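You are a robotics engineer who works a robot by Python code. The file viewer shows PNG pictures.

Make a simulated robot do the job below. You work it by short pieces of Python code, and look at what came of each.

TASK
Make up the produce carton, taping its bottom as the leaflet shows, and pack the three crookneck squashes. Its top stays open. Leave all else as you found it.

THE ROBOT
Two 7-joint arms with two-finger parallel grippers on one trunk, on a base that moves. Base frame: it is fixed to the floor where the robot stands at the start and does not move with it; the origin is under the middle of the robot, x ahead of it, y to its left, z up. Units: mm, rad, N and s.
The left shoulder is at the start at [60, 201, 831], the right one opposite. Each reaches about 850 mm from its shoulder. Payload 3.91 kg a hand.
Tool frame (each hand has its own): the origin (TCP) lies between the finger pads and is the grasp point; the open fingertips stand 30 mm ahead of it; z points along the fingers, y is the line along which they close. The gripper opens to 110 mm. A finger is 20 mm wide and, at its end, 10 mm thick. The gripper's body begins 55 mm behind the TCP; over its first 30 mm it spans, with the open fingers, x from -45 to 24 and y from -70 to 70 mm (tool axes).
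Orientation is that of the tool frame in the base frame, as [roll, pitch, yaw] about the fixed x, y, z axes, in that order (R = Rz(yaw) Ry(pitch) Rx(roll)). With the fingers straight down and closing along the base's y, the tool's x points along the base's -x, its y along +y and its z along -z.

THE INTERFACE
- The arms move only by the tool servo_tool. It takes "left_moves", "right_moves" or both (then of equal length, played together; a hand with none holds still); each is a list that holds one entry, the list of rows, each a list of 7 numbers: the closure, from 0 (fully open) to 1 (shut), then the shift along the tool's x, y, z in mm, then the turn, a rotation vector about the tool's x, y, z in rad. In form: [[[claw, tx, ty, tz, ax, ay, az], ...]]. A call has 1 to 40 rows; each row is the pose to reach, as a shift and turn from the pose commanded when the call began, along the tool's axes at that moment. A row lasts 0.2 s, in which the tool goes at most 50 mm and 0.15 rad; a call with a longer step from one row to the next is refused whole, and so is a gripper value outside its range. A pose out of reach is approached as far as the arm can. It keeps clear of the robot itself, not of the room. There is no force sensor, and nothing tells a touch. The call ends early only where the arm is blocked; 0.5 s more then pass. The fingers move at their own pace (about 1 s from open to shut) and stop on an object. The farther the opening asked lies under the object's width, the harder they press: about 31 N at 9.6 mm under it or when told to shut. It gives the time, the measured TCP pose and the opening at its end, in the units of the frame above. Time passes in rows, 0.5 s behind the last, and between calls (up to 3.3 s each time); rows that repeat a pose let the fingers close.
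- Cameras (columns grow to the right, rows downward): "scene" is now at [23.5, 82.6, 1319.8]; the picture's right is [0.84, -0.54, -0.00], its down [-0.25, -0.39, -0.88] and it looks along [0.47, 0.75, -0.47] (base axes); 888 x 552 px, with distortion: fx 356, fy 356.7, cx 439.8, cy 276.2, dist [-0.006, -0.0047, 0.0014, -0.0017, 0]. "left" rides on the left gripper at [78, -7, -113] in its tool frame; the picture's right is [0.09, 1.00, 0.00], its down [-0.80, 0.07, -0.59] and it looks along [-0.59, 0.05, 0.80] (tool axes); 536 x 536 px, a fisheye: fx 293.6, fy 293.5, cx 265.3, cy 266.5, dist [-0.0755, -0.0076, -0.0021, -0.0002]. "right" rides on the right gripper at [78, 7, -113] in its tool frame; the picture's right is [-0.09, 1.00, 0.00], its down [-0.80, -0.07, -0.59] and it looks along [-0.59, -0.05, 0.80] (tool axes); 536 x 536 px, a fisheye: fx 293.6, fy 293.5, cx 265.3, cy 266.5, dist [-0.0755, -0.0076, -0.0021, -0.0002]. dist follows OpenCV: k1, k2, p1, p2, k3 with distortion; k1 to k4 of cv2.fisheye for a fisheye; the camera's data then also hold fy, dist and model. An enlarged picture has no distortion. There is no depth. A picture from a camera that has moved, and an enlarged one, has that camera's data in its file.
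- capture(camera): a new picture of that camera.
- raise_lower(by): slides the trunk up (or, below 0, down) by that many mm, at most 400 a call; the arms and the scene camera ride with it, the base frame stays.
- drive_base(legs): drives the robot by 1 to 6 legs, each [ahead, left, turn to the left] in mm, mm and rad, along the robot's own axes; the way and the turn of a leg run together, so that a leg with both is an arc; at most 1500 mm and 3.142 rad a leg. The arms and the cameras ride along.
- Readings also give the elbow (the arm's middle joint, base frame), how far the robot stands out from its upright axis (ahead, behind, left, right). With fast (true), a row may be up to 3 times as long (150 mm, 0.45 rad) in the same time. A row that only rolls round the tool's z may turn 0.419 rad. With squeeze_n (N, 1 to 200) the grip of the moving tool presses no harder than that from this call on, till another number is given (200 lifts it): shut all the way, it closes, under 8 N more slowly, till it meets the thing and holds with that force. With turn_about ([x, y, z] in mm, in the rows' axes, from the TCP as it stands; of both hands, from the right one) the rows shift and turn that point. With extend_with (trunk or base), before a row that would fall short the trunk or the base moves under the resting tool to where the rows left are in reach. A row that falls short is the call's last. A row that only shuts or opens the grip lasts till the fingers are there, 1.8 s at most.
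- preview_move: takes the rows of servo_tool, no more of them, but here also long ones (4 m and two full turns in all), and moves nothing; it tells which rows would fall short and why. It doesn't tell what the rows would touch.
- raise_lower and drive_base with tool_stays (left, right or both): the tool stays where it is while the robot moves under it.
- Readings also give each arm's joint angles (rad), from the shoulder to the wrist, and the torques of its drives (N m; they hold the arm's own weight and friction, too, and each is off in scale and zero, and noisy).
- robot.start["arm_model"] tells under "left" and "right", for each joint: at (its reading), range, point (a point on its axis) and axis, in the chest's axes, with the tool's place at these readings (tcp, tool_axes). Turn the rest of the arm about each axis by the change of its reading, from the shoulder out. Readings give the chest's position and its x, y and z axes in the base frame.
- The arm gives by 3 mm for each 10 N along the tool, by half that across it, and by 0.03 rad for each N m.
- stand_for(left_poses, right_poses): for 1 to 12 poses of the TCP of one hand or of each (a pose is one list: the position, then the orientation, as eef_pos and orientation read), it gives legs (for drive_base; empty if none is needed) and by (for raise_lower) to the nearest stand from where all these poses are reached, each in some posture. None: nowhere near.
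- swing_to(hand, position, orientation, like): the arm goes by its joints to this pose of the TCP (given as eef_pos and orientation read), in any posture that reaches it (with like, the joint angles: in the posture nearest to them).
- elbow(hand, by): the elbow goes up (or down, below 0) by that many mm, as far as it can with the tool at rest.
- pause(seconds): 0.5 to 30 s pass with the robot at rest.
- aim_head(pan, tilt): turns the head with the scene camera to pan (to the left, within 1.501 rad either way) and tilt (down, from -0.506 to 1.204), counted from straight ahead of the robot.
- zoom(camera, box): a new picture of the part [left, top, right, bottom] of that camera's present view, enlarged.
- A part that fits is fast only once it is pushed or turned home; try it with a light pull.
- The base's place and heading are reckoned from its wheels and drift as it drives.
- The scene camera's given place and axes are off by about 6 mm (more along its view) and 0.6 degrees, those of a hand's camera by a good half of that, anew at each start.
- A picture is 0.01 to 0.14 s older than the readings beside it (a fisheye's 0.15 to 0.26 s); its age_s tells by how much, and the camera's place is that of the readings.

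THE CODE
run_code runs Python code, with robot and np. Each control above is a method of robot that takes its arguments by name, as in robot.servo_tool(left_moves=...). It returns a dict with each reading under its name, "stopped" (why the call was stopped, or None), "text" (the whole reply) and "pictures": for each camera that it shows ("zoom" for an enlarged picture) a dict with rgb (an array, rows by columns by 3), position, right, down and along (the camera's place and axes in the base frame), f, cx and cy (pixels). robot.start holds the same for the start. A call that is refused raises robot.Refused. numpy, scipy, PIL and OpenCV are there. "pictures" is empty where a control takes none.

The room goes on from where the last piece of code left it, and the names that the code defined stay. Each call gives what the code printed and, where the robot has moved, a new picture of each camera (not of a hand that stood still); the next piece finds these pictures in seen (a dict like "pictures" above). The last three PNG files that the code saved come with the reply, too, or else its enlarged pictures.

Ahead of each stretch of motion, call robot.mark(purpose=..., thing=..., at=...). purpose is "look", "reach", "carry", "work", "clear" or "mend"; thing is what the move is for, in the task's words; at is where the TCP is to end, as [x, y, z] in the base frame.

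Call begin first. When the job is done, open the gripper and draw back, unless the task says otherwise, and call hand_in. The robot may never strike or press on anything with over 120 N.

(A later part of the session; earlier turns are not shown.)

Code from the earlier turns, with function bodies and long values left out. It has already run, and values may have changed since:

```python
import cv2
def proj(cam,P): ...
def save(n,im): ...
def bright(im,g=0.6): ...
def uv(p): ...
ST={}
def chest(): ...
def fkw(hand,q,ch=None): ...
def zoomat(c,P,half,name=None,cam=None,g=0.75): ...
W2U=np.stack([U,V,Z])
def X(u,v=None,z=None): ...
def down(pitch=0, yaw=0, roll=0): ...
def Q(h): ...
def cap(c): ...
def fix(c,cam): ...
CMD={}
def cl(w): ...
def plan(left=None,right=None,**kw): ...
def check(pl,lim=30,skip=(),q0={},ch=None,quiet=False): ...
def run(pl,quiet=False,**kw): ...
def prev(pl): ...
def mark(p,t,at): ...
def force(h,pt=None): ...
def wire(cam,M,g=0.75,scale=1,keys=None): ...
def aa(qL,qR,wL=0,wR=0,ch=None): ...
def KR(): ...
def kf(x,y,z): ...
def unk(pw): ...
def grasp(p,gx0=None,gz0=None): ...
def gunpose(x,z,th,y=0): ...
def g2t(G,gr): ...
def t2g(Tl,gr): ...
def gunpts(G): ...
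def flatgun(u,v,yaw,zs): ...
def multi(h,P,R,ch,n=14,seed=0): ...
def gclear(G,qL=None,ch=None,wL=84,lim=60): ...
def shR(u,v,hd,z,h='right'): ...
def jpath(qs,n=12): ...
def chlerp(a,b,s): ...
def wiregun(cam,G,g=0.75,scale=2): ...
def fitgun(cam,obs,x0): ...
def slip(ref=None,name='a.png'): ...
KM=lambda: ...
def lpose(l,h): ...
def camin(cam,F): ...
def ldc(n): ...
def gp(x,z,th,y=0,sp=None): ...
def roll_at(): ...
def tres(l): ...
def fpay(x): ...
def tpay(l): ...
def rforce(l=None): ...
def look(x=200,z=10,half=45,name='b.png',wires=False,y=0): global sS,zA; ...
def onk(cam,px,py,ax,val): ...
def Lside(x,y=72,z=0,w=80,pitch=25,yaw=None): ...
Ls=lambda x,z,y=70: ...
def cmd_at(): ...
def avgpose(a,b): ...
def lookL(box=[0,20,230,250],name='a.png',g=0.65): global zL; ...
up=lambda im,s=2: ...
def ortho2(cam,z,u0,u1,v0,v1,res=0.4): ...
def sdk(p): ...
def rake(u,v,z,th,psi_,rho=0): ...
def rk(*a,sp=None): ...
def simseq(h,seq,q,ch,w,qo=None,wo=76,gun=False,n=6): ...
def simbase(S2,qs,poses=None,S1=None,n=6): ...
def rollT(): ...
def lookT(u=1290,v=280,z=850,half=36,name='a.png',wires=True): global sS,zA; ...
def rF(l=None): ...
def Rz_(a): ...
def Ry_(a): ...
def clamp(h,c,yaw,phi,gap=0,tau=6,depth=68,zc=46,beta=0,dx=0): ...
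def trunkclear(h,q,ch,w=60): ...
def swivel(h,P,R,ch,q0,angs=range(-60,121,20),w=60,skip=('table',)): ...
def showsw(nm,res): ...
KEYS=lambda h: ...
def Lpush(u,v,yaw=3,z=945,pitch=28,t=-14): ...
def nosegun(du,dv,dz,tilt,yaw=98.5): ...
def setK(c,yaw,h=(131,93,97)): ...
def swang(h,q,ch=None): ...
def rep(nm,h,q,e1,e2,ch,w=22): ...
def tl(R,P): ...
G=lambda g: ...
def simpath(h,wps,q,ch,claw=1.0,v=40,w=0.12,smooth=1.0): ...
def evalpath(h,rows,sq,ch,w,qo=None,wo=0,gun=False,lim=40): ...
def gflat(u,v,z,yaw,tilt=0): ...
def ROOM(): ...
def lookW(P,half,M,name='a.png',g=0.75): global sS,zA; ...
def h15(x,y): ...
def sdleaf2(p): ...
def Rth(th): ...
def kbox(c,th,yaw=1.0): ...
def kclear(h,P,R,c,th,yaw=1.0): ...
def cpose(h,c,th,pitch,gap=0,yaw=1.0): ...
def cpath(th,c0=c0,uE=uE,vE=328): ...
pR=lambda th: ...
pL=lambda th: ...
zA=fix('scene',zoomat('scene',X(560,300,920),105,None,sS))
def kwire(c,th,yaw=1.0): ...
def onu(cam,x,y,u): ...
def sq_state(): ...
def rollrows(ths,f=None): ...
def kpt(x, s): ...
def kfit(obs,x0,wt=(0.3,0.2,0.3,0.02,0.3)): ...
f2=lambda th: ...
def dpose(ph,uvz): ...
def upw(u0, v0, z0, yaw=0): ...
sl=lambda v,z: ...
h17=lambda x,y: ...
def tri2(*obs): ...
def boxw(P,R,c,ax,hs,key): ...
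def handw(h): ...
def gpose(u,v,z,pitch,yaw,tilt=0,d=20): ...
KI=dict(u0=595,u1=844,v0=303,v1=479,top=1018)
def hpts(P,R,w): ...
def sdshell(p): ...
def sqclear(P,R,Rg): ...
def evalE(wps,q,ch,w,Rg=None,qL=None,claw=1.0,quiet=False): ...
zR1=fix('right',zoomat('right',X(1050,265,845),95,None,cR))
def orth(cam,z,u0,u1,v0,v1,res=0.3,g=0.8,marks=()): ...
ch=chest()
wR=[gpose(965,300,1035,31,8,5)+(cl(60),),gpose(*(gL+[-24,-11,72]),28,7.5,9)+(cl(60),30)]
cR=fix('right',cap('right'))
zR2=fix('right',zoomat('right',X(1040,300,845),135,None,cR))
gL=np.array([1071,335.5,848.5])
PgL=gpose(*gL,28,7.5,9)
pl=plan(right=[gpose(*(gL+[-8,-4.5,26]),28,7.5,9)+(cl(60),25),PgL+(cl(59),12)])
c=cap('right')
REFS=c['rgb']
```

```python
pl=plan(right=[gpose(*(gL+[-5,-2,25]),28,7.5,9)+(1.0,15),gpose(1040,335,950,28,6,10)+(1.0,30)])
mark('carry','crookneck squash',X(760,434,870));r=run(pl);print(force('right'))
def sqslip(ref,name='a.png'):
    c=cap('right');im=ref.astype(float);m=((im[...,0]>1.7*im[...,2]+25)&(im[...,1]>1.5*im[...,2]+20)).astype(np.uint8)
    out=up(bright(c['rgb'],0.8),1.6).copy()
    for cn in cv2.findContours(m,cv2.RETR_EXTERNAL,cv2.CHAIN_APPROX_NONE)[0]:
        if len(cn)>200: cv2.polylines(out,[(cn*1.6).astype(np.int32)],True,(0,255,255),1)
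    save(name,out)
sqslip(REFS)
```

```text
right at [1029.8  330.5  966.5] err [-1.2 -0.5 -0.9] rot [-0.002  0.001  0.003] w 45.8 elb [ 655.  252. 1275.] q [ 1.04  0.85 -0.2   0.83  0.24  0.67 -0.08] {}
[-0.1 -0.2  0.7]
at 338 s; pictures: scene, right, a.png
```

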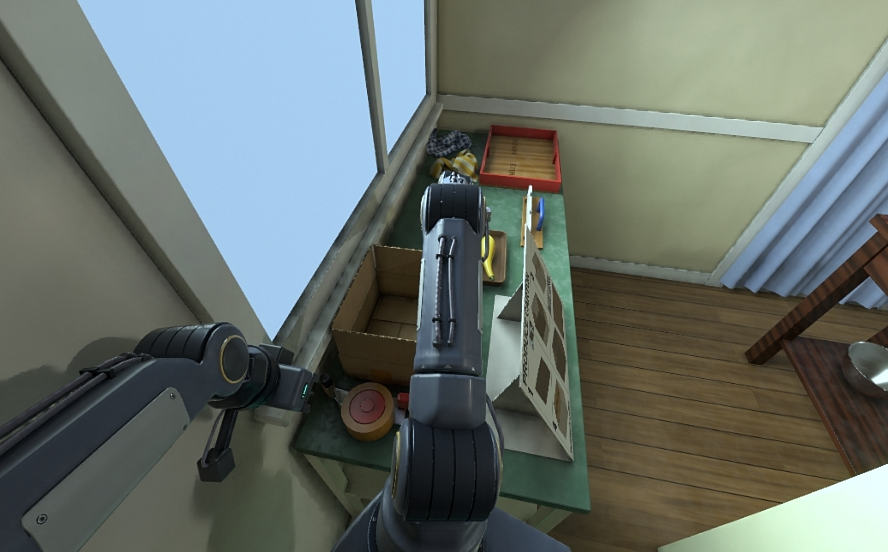

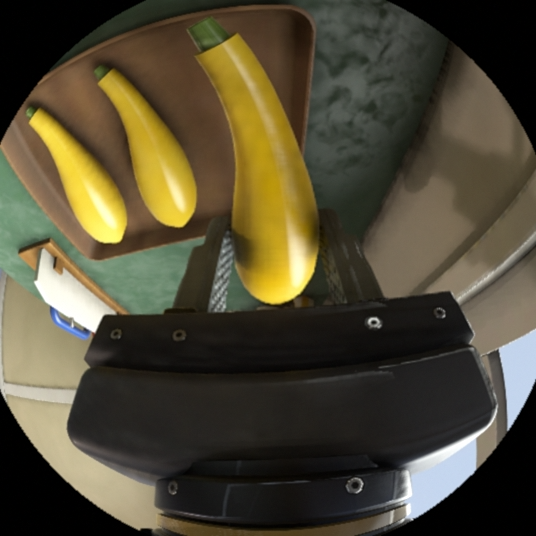

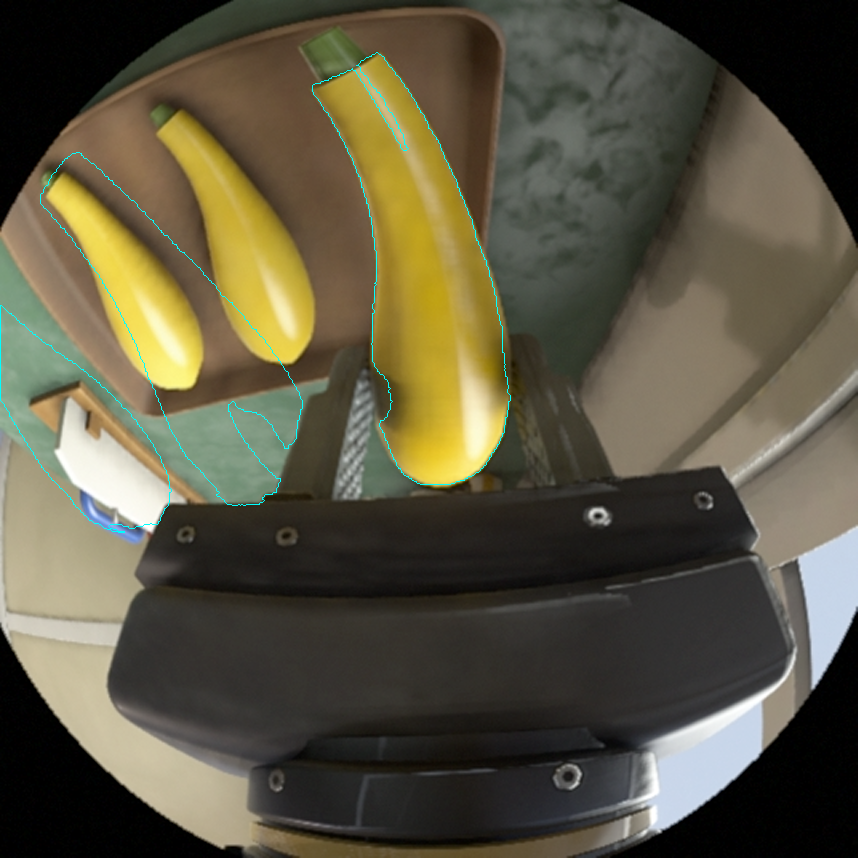

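```python
SQ=[(-112,-20,-17,5),(-98,-17,-16,8),(-57,-4,-7,14.5),(-25,0,-2,20),(0,0,0,23.5),(25,0,1,25),(48,-1,3,21),(62,-1,5,12)]
wR=[gpose(1000,355,1040,28,5,11)+(1.0,),gpose(910,395,1074,27,4,14)+(1.0,),gpose(790,424,1072,22,3,19)+(1.0,),gpose(757,430,1045,20,3,21)+(1.0,30),gpose(757,431,975,20,3,22)+(1.0,25)]
q=evalE(wR,Q('right'),ch,46,PgL[1],Q('left'));evalE([gpose(761,434,858,20,3,22)],q,ch,52,PgL[1],Q('left'))
pl=plan(right=wR);prev(pl)
r=run(pl)
def inlook(name='a.png'):
    global zA,cR
    cR=fix('right',cap('right'));f=lambda z:np.array([X(KI['u0'],KI['v0'],z),X(KI['u1'],KI['v0'],z),X(KI['u1'],KI['v1'],z),X(KI['u0'],KI['v1'],z)])
    M={'w1':f(830),'t':f(1016)}
    sS=fix('scene',cap('scene'));zA=fix('scene',zoomat('scene',X(720,390,960),75,None,sS))
    a=wire(cR,M,0.6,1.3);b=wire(zA,M,0.7,697/552)[:697,200:920]
    save(name,np.hstack([a[:697],b]))
inlook()
```

```text
15 err 0.0 q [ 0.75  0.3  -0.11  1.95  0.19  0.17  0.2 ] q2min 0.15 sw 11 {'sill': (28, 'fing', 14)} hand 12 14 arm 101 14 ('sq', 12, (12, 947))
5 err 0.0 q [ 1.01  0.63  0.13  1.9   0.14 -0.11  0.13] q2min 0.32 sw 17 {'sill': (23, 'body', 3), 'table': (13, 'fing', 4)} hand 7 3 arm 1 4 ('sq', 8, (8, 830))
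every row is in reach
right at [748.7 423.7 991.6] err [-1.8  0.1 -0.8] rot [-0.003  0.002 -0.004] w 45.8 elb [ 531.  230. 1420.] q [ 0.7   0.3  -0.16  1.96  0.25  0.18  0.15] {'sill': (29, 'fing'), 'carton': (-61, 'fing')}
Traceback (most recent call last):
  File "code241", line 13, in <module>
    inlook()
    ~~~~~~^^
  File "code241", line 12, in inlook
    save(name,np.hstack([a[:697],b]))
              ~~~~~~~~~^^^^^^^^^^^^^
ValueError: all the input array dimensions except for the concatenation axis must match exactly, but along dimension 0, the array at index 0 has size 697 and the array at index 1 has size 693
at 342 s; pictures: scene, right, 649_zoom.png
```

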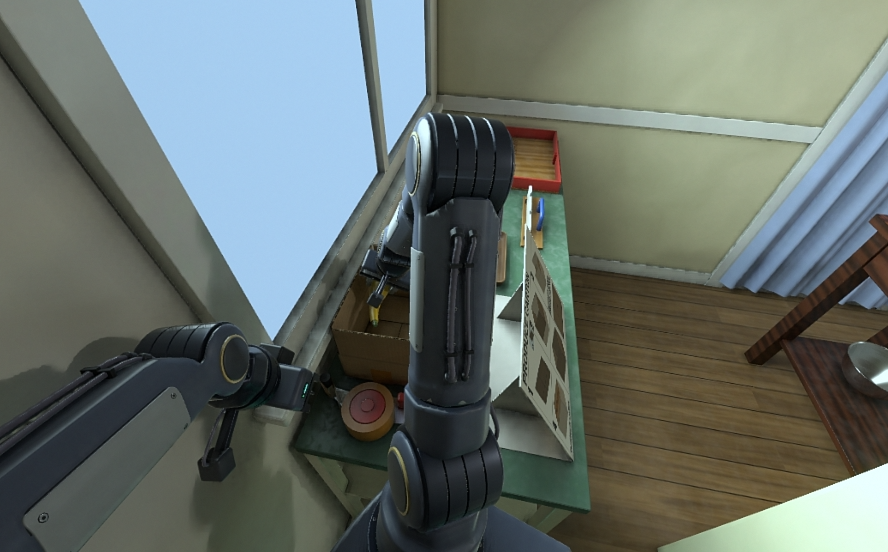

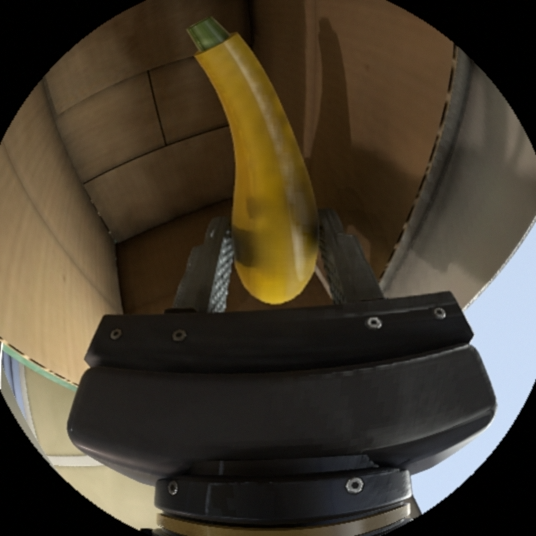

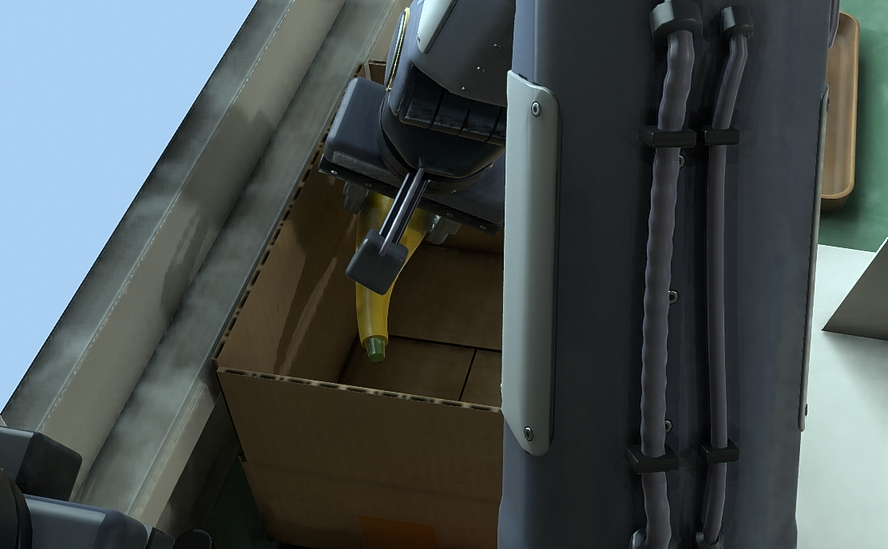

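```python
def inlook(name='a.png'):
    global zA,cR
    cR=fix('right',cap('right'));f=lambda z:np.array([X(KI['u0'],KI['v0'],z),X(KI['u1'],KI['v0'],z),X(KI['u1'],KI['v1'],z),X(KI['u0'],KI['v1'],z)])
    M={'w1':f(830),'t':f(1016)}
    sS=fix('scene',cap('scene'));zA=fix('scene',zoomat('scene',X(720,390,960),75,None,sS))
    a=wire(cR,M,0.6,1.3);b=wire(zA,M,0.7,1.27)
    save(name,np.hstack([a[:690],b[:690,200:900]]))
inlook()
```

```text
at 342 s; pictures: a.png
```

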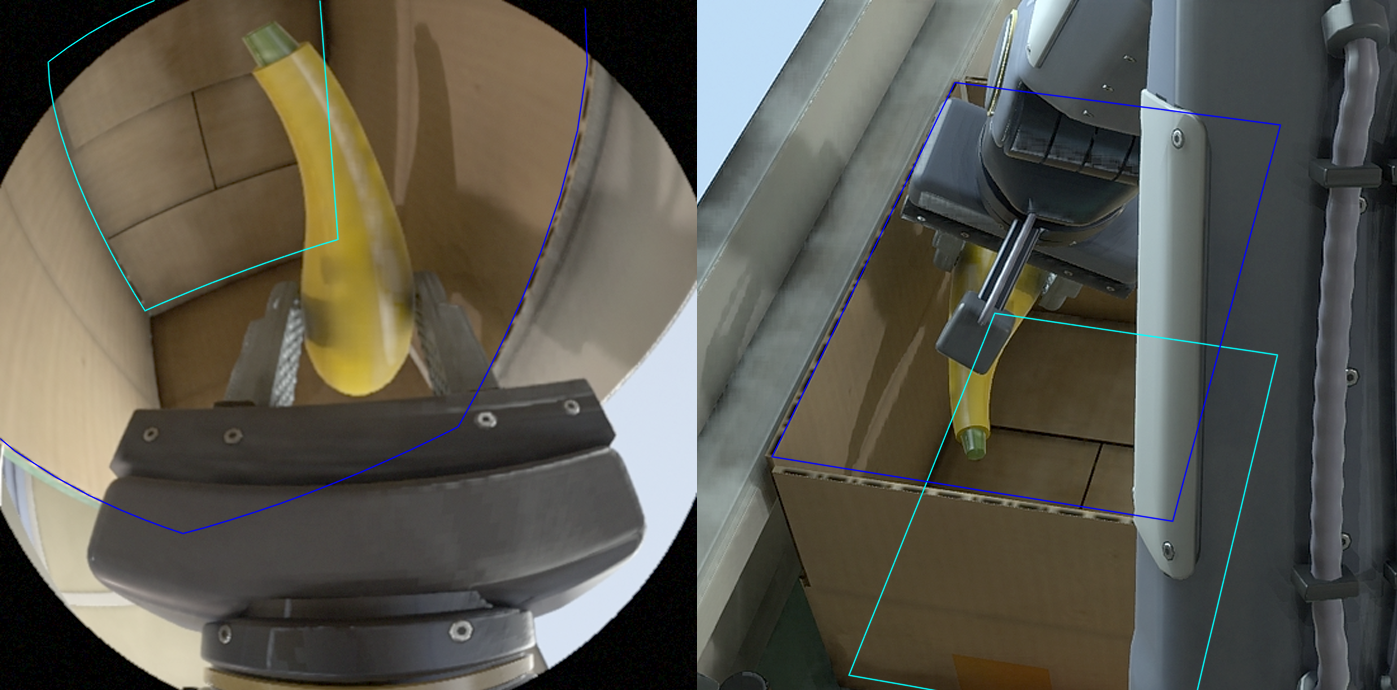

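```python
F1=force('right')
pl=plan(right=[gpose(760,433,885,20,3,22)+(1.0,28),gpose(761,434,864,20,3,22)+(1.0,12),gpose(761,434,858,20,3,22)+(1.0,5)])
r=run(pl);print(force('right'),F1);sqslip(REFS,'b.png')
```

```text
right at [752.9 424.7 876.3] err [-1.6 -1.9  0.9] rot [-0.003  0.002 -0.004] w 45.8 elb [ 619.  235. 1341.] q [ 1.03  0.63  0.16  1.91  0.26 -0.11  0.02] {'sill': (24, 'body'), 'table': (15, 'fing'), 'carton': (-95, 'body')}
[ 1.9  3.3 -3.2] [-0.2  1.6  0.2]
at 344 s; pictures: scene, right, b.png
```

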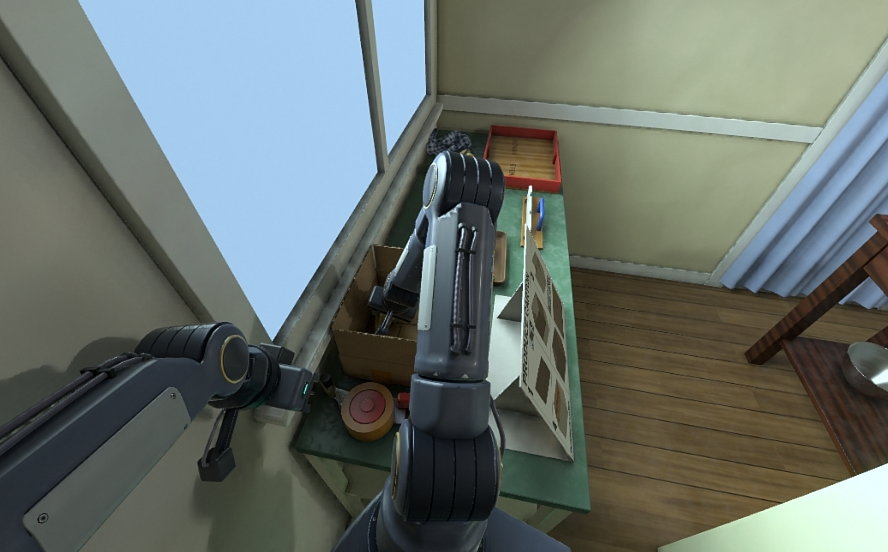

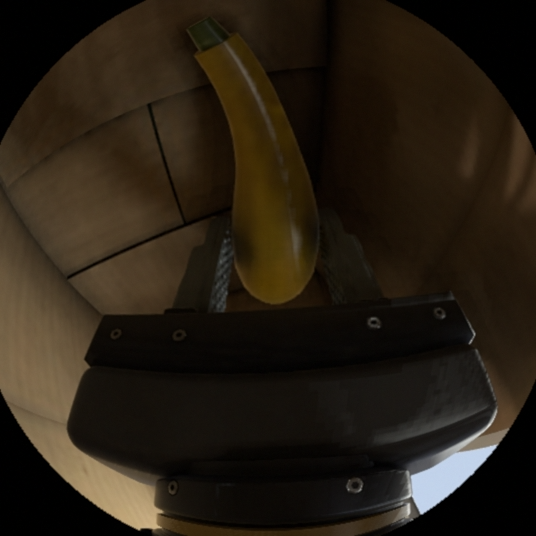

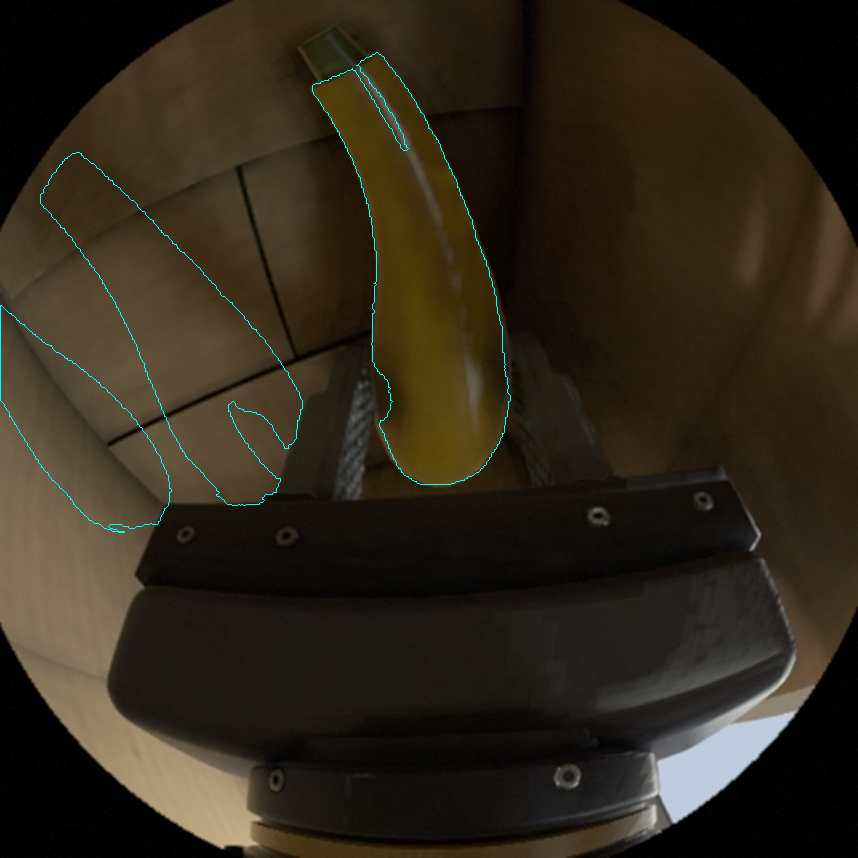

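```python
P,R=CMD['right'];gM=np.array([1073,266,848.])
mark('clear','crookneck squash',X(760,415,1060));r=run({'right':[(P,R,cl(55))]},quiet=True)
wR=[gpose(759,428,890,20,3,21)+(cl(55),15),gpose(760,415,965,20,3,16)+(cl(55),30),gpose(778,395,1058,22,3,10)+(cl(60),35),gpose(900,330,1068,29,4,3)+(cl(60),),gpose(990,280,1020,30,4.5,0)+(cl(60),),gpose(*(gM+[-24,-2,72]),28,4.5,0)+(cl(60),30)]
evalE(wR,Q('right'),ch,58,None,Q('left'))
pl=plan(right=wR);prev(pl);k=8
r=run({'right':pl['right'][:k]},quiet=True);cIn=fix('right',cap('right'))
mark('reach','crookneck squash',pl['right'][-1][0]);r=run({'right':pl['right'][k:]})
cR=fix('right',cap('right'));zR3=fix('right',zoomat('right',X(1040,245,845),135,None,cR))
save('a.png',np.hstack([orth(zR3,848,915,1195,115,405,0.4),orth(cIn,853,580,860,290,490,0.4,0.55)]))
```

```text
20 err 0.0 q [ 1.05  0.91 -0.36  0.8   0.24  0.64 -0.11] q2min 0.19 sw -9 {'sill': (25, 'body', 0), 'table': (16, 'fing', 0)} hand 6 0 arm 3 0 
every row is in reach
right at [1037.6  262.3  938. ] err [-2.  -1.   0.3] rot [-0.002 -0.    -0.004] w 60.2 elb [ 658.  261. 1255.] q [ 1.02  0.91 -0.45  0.83  0.35  0.64 -0.17] {}
at 349 s; pictures: scene, right, a.png
```

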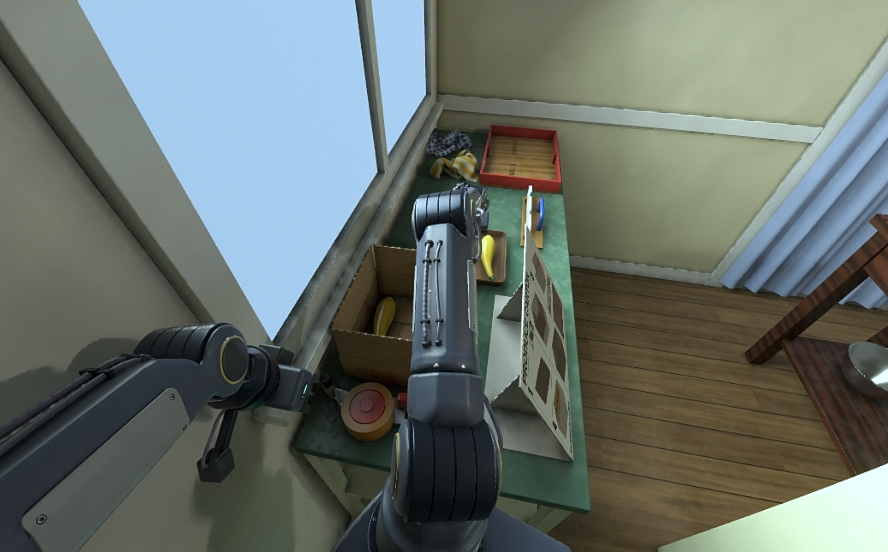

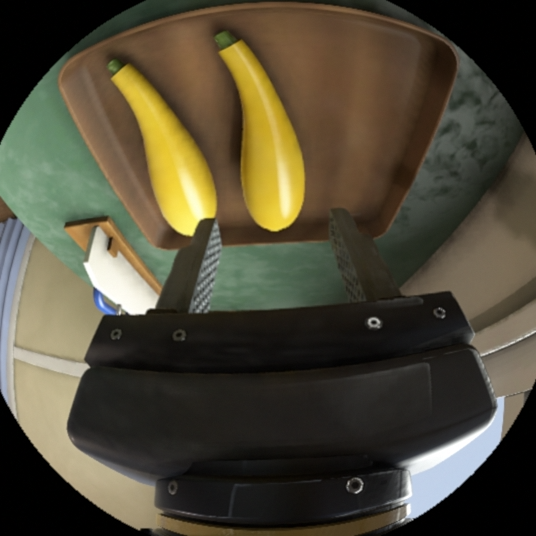

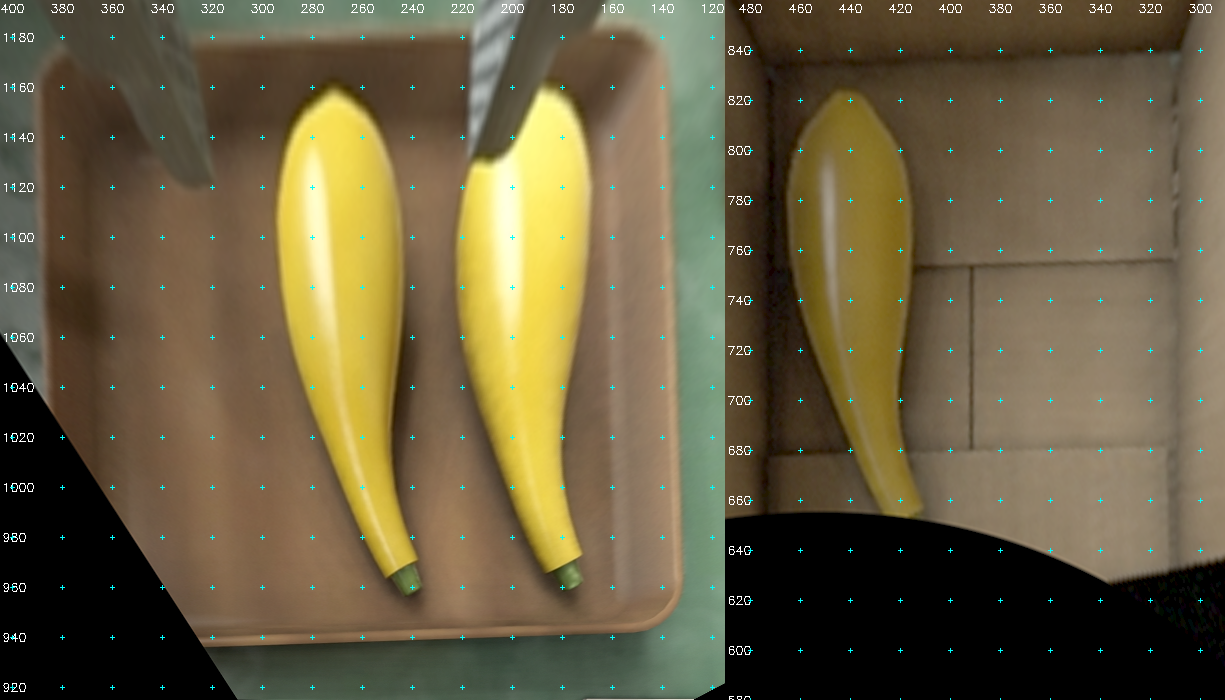

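```python
gM=np.array([1074,267.8,847.5]);PgM=gpose(*gM,28,5,0)
pl=plan(right=[gpose(*(gM+[-8,-0.7,26]),28,5,0)+(cl(60),25),PgM+(cl(59),12)]);check(pl,lim=20,skip=('tray',))
pl['right']+=[PgM+(1.0,)]
mark('reach','crookneck squash',PgM[0]);r=run(pl,squeeze_n=14)
REFS=cap('right')['rgb']
if 42<ST['right_gripper_width']<50 and not r['stopped']:
    wR=[gpose(*(gM+[-4,0,25]),28,5,0)+(1.0,15),gpose(1042,275,950,28,5,0)+(1.0,35),gpose(1000,300,1042,28,4,0)+(1.0,),gpose(910,345,1074,27,3,0)+(1.0,),gpose(790,374,1072,22,2,0)+(1.0,),gpose(757,377,1045,20,2,0)+(1.0,30),gpose(757,377,960,20,2,0)+(1.0,28)]
    q=evalE(wR,Q('right'),ch,46,PgM[1],Q('left'));evalE([gpose(759,377,860,20,2,0),gpose(759,392,859,20,2,0)],q,ch,52,PgM[1],Q('left'))
    pl=plan(right=wR);prev(pl)
sqslip(REFS,'b.png')
```

```text
right 7 rows; ikerr 0.0 0.0 q [ 1.1   1.16 -0.44  0.52  0.37  0.68 -0.13] elb [ 682.  258. 1169.] {'table': (13, 'fing', 6)}
arm-arm (95, 'body', 'ua', 0)
right at [1064.4  266.4  865.4] err [-0.2 -0.6  0.2] rot [ 0.     0.004 -0.006] w 46.4 elb [ 679.  255. 1170.] q [ 1.1   1.16 -0.44  0.51  0.36  0.69 -0.12] {'table': (14, 'fing'), 'tray': (-29, 'fing')}
19 err 0.0 q [ 0.12  0.44 -0.81  1.92 -0.21  0.33  0.63] q2min 0.23 sw -4 {'table': (18, 'fing', 0)} hand 8 18 arm 40 0 ('sq', 12, (12, 932))
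5 err 0.0 q [ 0.32  0.72 -0.64  1.87 -0.13  0.1   0.65] q2min 0.45 sw -9 {'table': (25, 'fing', 4)} hand 6 0 arm 39 3 ('sq', 10, (10, 831))
every row is in reach
at 353 s; pictures: scene, right, b.png
```

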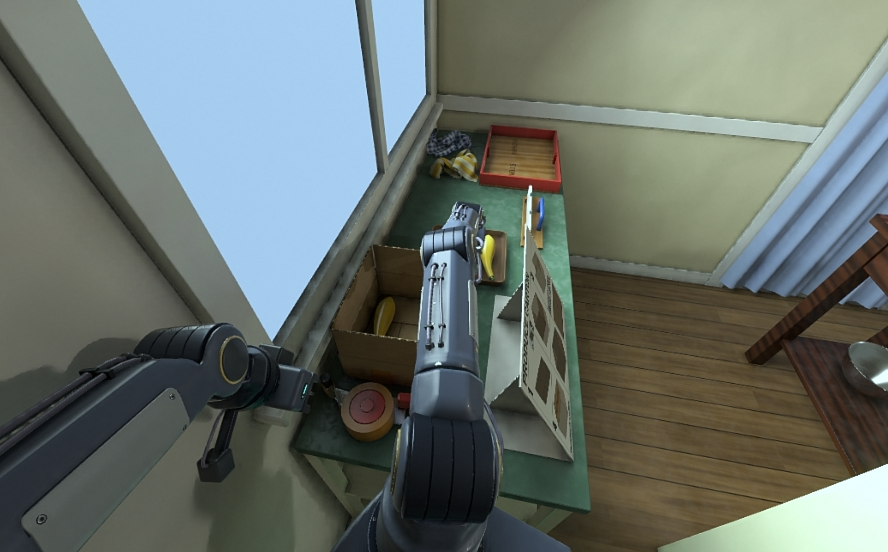

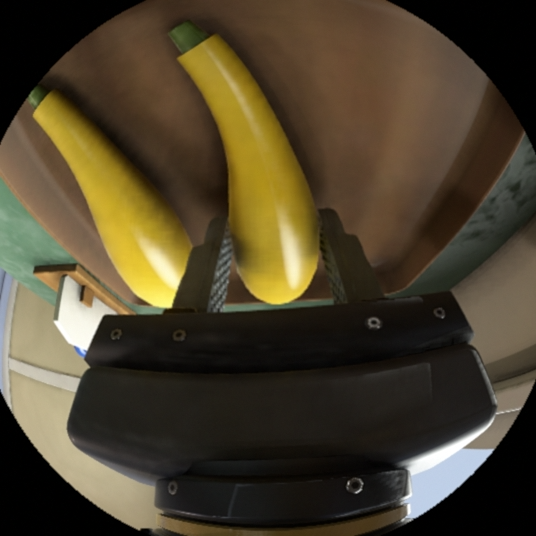

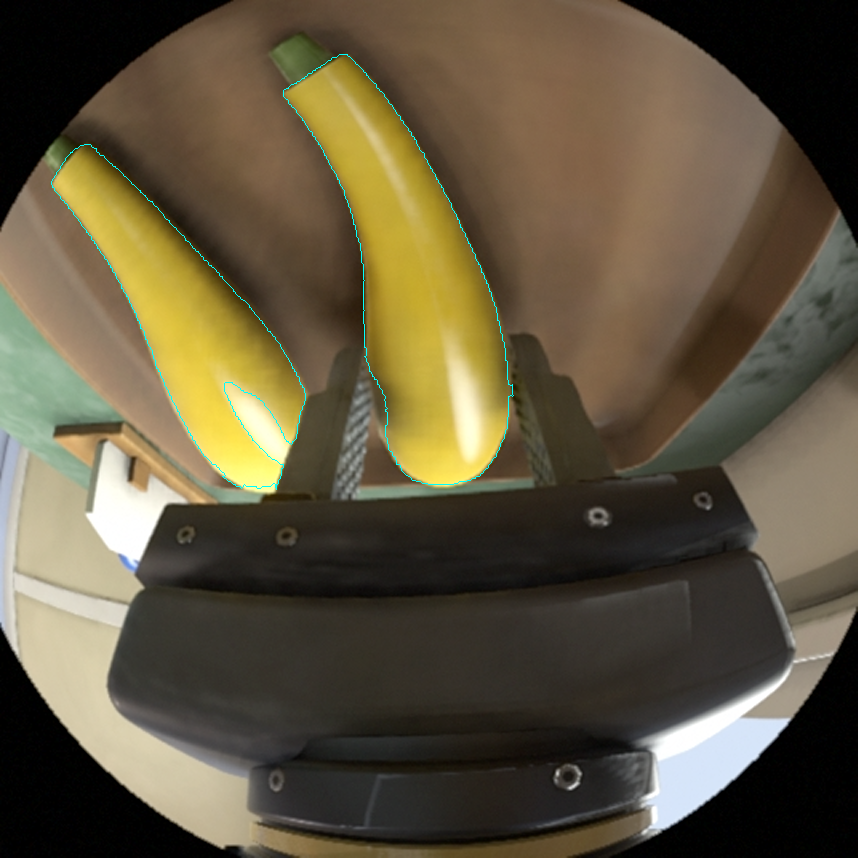

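```python
wR=[gpose(*(gM+[-4,0,25]),28,5,0)+(1.0,15),gpose(1042,275,950,28,5,0)+(1.0,35),gpose(1000,300,1042,28,4,0)+(1.0,),gpose(910,345,1074,27,3,-1)+(1.0,),gpose(790,376,1072,22,2,-3)+(1.0,),gpose(757,380,1045,20,2,-4)+(1.0,30),gpose(757,379,960,20,2,-4)+(1.0,28),gpose(758,378,905,20,2,-4)+(1.0,22)]
q=evalE(wR,Q('right'),ch,46,PgM[1],Q('left'));pl=plan(right=wR)
mark('carry','crookneck squash',gpose(759,391,860,20,2,0)[0]);r=run(pl);F1=force('right');inlook();sqslip(REFS,'b.png')
```

```text
22 err 0.0 q [ 0.18  0.62 -0.78  1.89 -0.2   0.23  0.68] q2min 0.28 sw -10 {'table': (18, 'fing', 0)} hand 12 18 arm 40 0 ('sq', 11, (11, 877))
right at [749.2 381.  924.2] err [-1.9  1.9  0.5] rot [ 0.001 -0.001  0.   ] w 46.4 elb [ 517.  359. 1385.] q [ 0.16  0.63 -0.8   1.9  -0.14  0.23  0.62] {'carton': (-80, 'fing')}
at 357 s; pictures: scene, right, a.png, b.png
```

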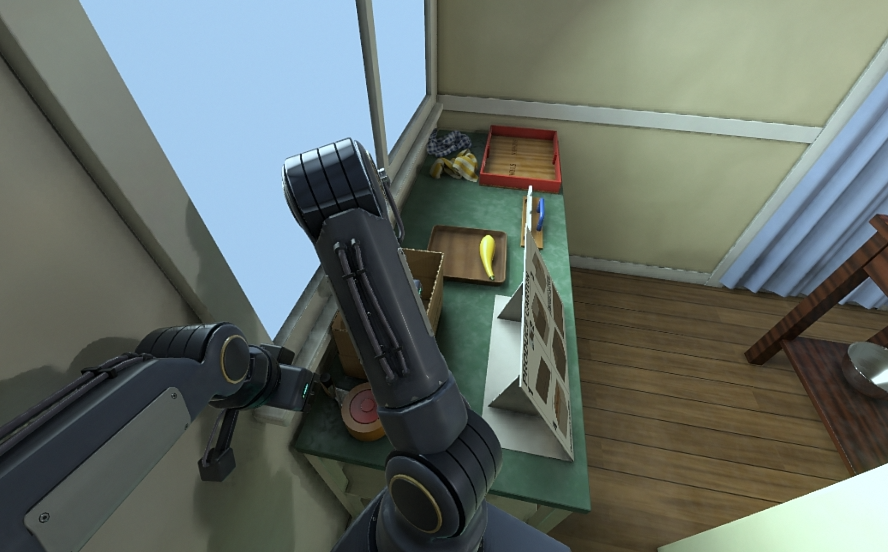

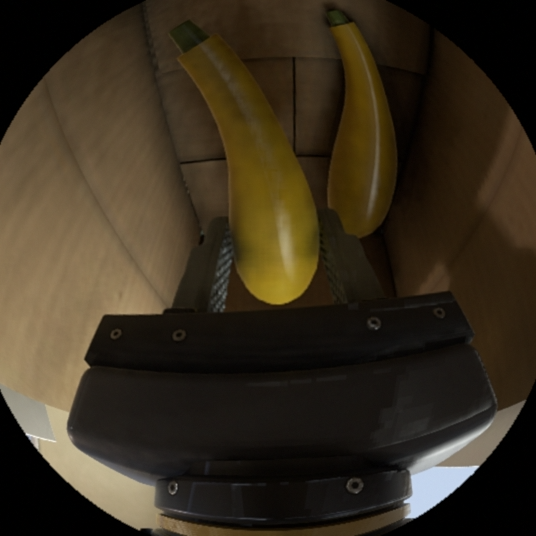

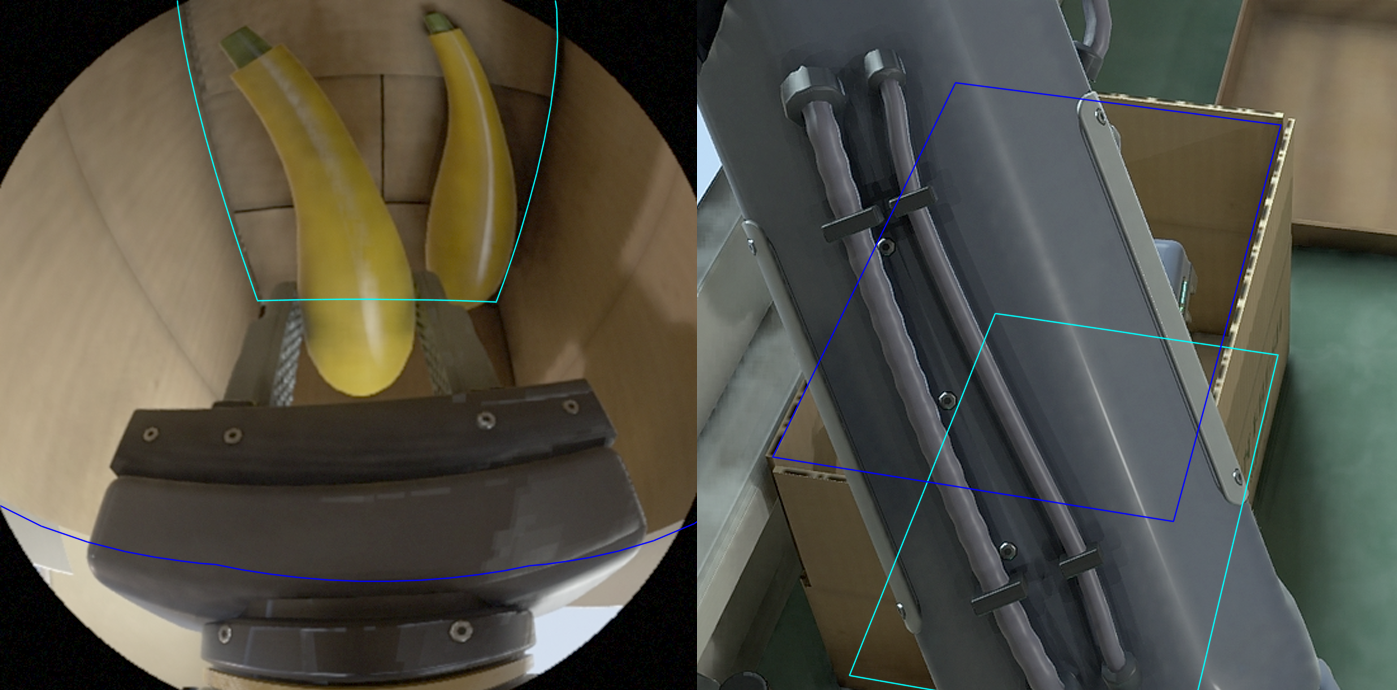

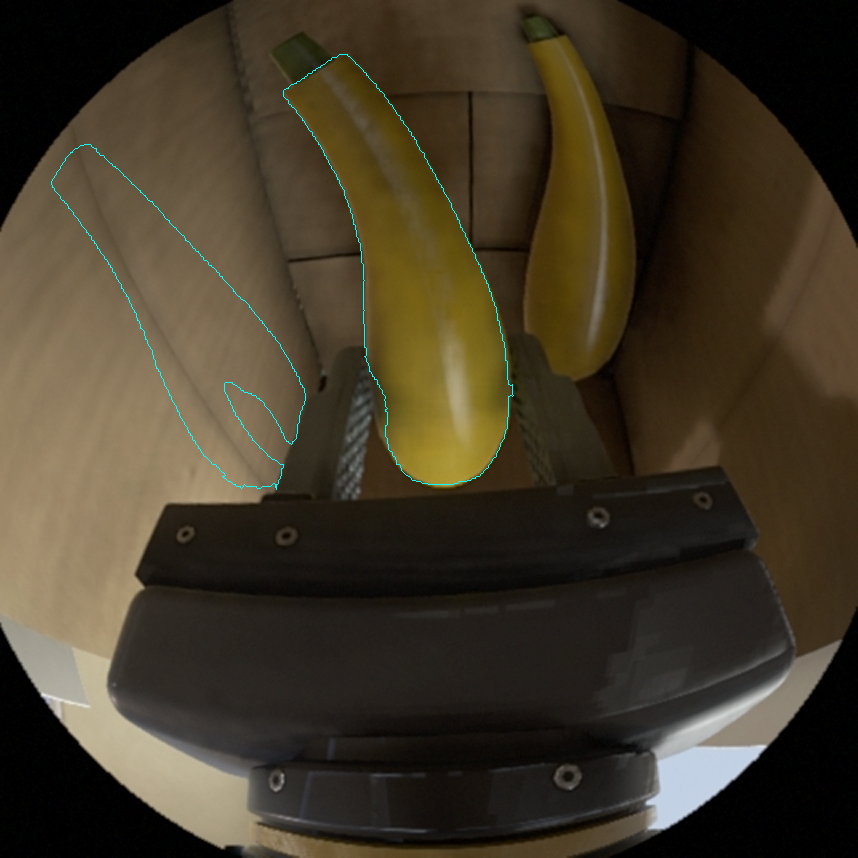

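```python
pl=plan(right=[gpose(759,378,868,20,1,-3)+(1.0,16),gpose(759,390,862,20,-1,0)+(1.0,7),gpose(759,391,858.5,20,-1,0)+(1.0,4)])
r=run(pl);print(force('right'),F1);sqslip(REFS,'b.png')
```

```text
right at [750.6 391.1 876.5] err [-1.6 -0.  -0.8] rot [-0.001  0.002 -0.005] w 46.4 elb [ 549.  373. 1356.] q [ 0.29  0.73 -0.68  1.87 -0.07  0.11  0.65] {'table': (26, 'fing'), 'carton': (-82, 'body')}
[ 0.4  1.5 -1. ] [-0.4  0.3  1.8]
at 359 s; pictures: scene, right, b.png
```

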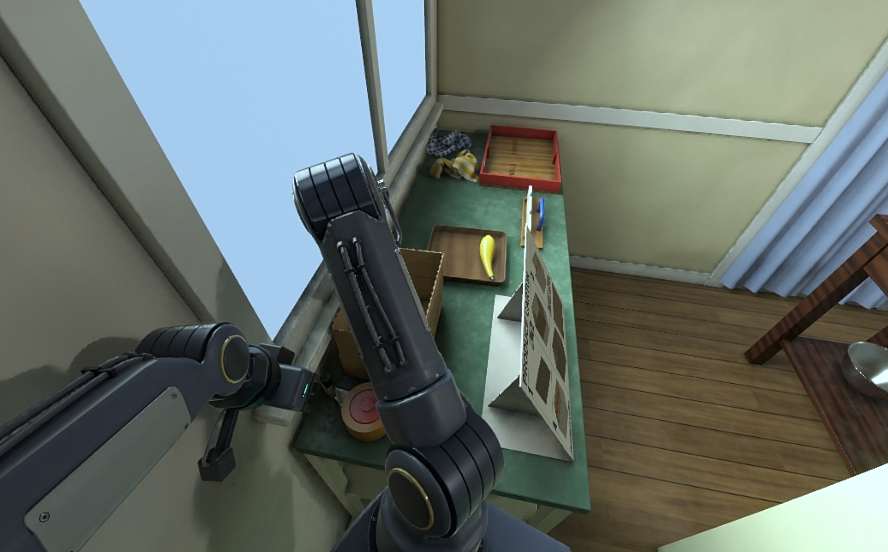

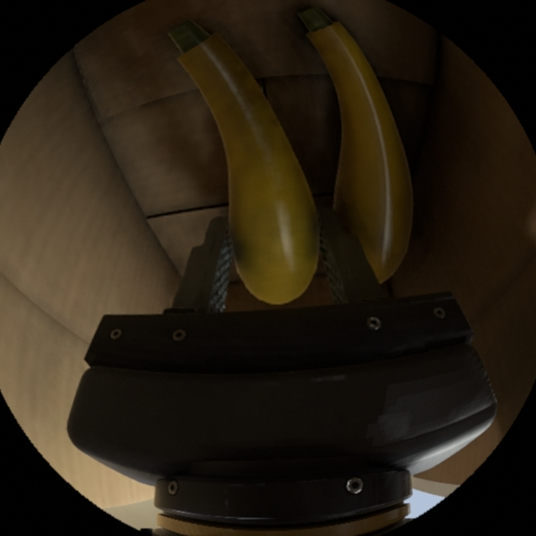

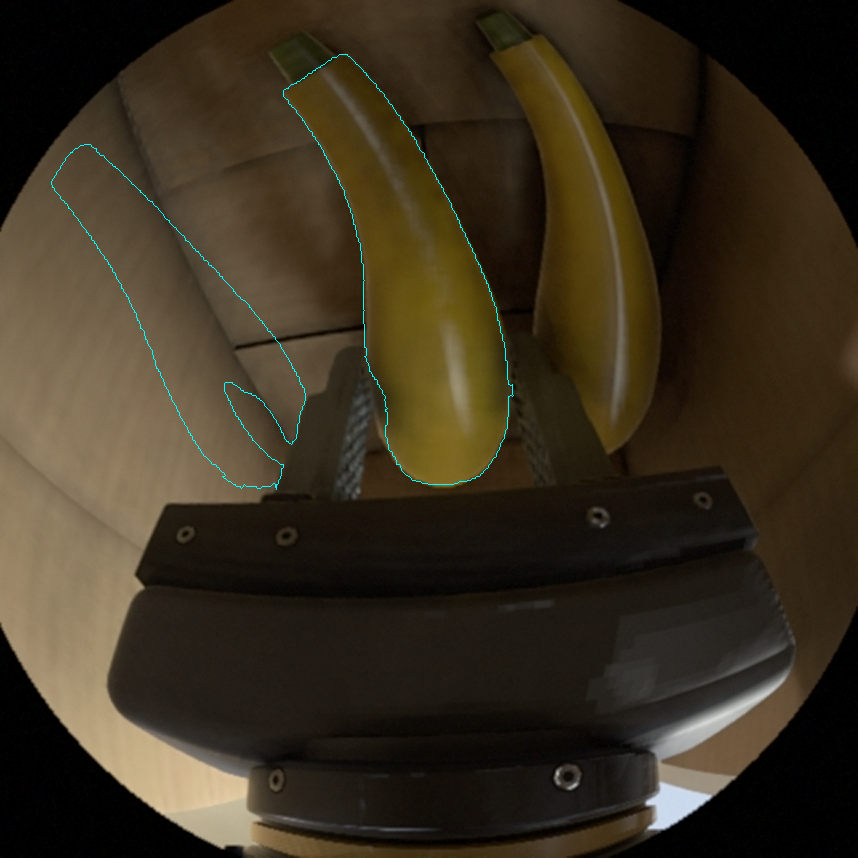

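```python
P,R=CMD['right'];gR=np.array([1076,197,848.5])
mark('clear','crookneck squash',X(760,385,1060));r=run({'right':[(P,R,cl(52.5))]},quiet=True)
wR=[gpose(758,391,890,20,-1,0)+(cl(52.5),14),gpose(760,390,965,20,0,0)+(cl(54),30),gpose(778,375,1058,22,1,0)+(cl(60),35),gpose(900,300,1068,29,3,-4)+(cl(60),),gpose(995,230,1020,30,3.5,-8)+(cl(60),),gpose(*(gR+[-24,9,72]),28,3.5,-9)+(cl(60),30)]
q=evalE(wR,Q('right'),ch,58,None,Q('left'));evalE([gpose(*gR,28,3.5,-9)],q,ch,58,None,Q('left'))
pl=plan(right=wR);prev(pl);k=8
r=run({'right':pl['right'][:k]},quiet=True);cIn=fix('right',cap('right'))
mark('reach','crookneck squash',pl['right'][-1][0]);r=run({'right':pl['right'][k:]})
cR=fix('right',cap('right'));zR3=fix('right',zoomat('right',X(1040,225,845),135,None,cR))
save('a.png',np.hstack([orth(zR3,848,915,1195,115,405,0.4),orth(cIn,853,580,860,290,490,0.4,0.55)]))
```

```text
21 err 0.0 q [ 1.05  0.93 -0.49  0.81  0.2   0.63 -0.11] q2min 0.26 sw -16 {'table': (28, 'fing', 0)} hand 11 0 arm 43 0 
4 err 0.0 q [ 1.15  1.16 -0.47  0.52  0.23  0.66 -0.09] q2min 0.94 sw -19 {'table': (9, 'fing', 3)} hand 81 0 arm 53 3 
every row is in reach
right at [1042.   209.   939.8] err [-0.4  0.8  1.9] rot [-0.003 -0.001 -0.004] w 59.8 elb [ 658.  257. 1254.] q [ 1.04  0.92 -0.51  0.82  0.22  0.62 -0.12] {'tray': (28, 'fing')}
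at 366 s; pictures: scene, right, a.png
```

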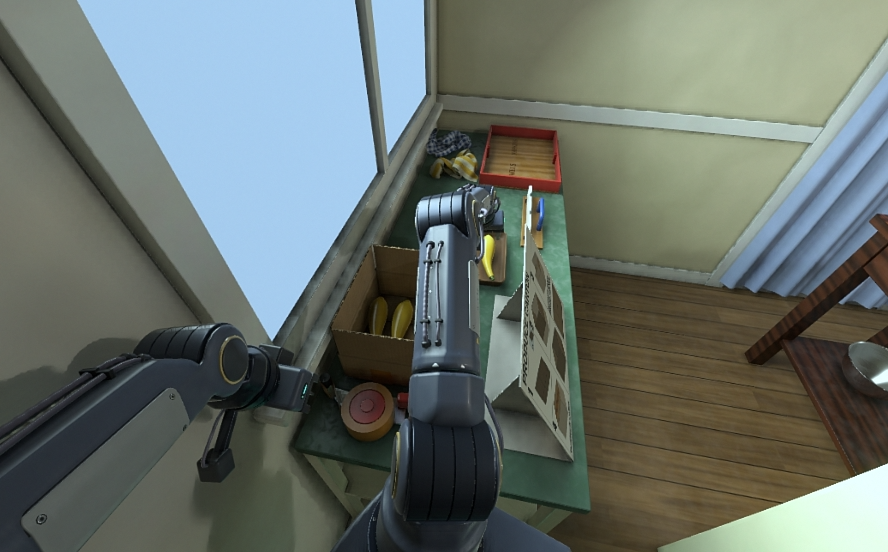

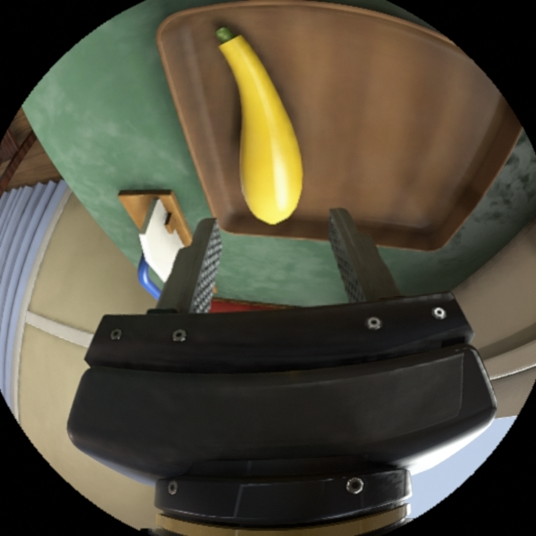

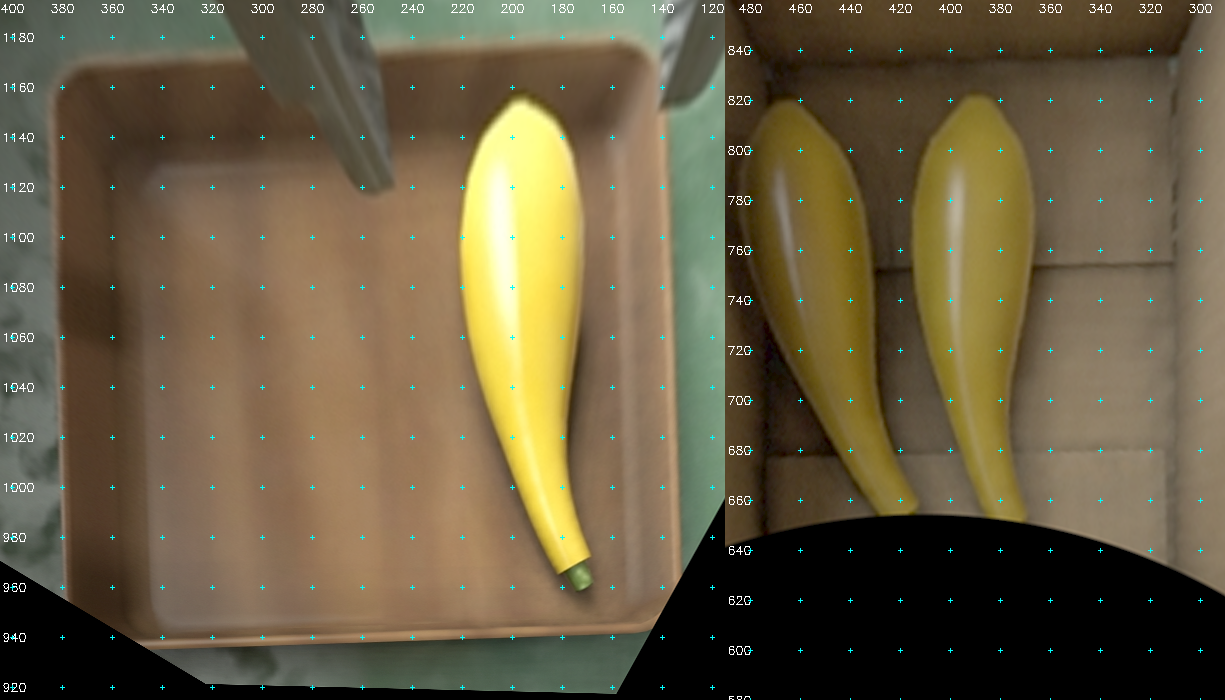

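```python
gR=np.array([1075,195.7,848]);PgR=gpose(*gR,28,4,-9)
pl=plan(right=[gpose(*(gR+[-8,3.5,26]),28,4,-9)+(cl(60),25),PgR+(cl(59),12)]);check(pl,lim=20,skip=('tray',))
pl['right']+=[PgR+(1.0,)]
mark('reach','crookneck squash',PgR[0]);r=run(pl,squeeze_n=14)
REFS=cap('right')['rgb']
wR=[gpose(*(gR+[-4,2,25]),28,4,-9)+(1.0,15),gpose(1045,212,950,28,4,-9)+(1.0,35),gpose(1002,250,1042,28,3,-11)+(1.0,),gpose(910,305,1074,27,1,-16)+(1.0,),gpose(790,342,1072,23,-2,-23)+(1.0,),gpose(758,346,1045,21,-3,-26)+(1.0,30),gpose(758,344,960,21,-3,-26)+(1.0,28),gpose(759,343,905,21,-3,-26)+(1.0,22)]
q=evalE(wR,Q('right'),ch,46,PgR[1],Q('left'));q=evalE([gpose(760,342,859,21,-3,-26)],q,ch,52,PgR[1],Q('left'));print(uv(fkw('right',q)[2][3]).round(),aa(Q('left'),q,0,46))
pl=plan(right=wR);prev(pl)
```

```text
right 7 rows; ikerr 0.0 0.0 q [ 1.15  1.15 -0.47  0.54  0.25  0.65 -0.12] elb [ 683.  242. 1170.] {'table': (8, 'fing', 6)}
arm-arm (96, 'body', 'sh', 0)
right at [1064.6  197.2  866.4] err [-0.9 -0.6  1. ] rot [-0.005 -0.002 -0.002] w 46.2 elb [ 681.  243. 1179.] q [ 1.14  1.14 -0.47  0.56  0.24  0.64 -0.12] {'table': (9, 'fing'), 'tray': (-27, 'fing')}
22 err 0.0 q [-0.    0.89 -1.01  1.78 -0.25  0.52  0.85] q2min 0.5 sw -26 {'table': (14, 'fing', 0), 'aa': (-5, 'body', 'ua', 21), 'wall': (26, 'el', 21)} hand 5 18 arm 27 21 ('sq', 11, (11, 878))
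4 err 0.0 q [ 0.07  1.01 -0.96  1.74 -0.22  0.44  0.88] q2min 0.9 sw -28 {'wall': (8, 'el', 3), 'aa': (-19, 'body', 'ua', 3), 'table': (12, 'fing', 3)} hand 1 1 arm -7 3 ('sq', 10, (10, 832))
[ 506.  457. 1301.] (-19, 'body', 'ua')
every row is in reach
at 370 s; pictures: scene, right
```

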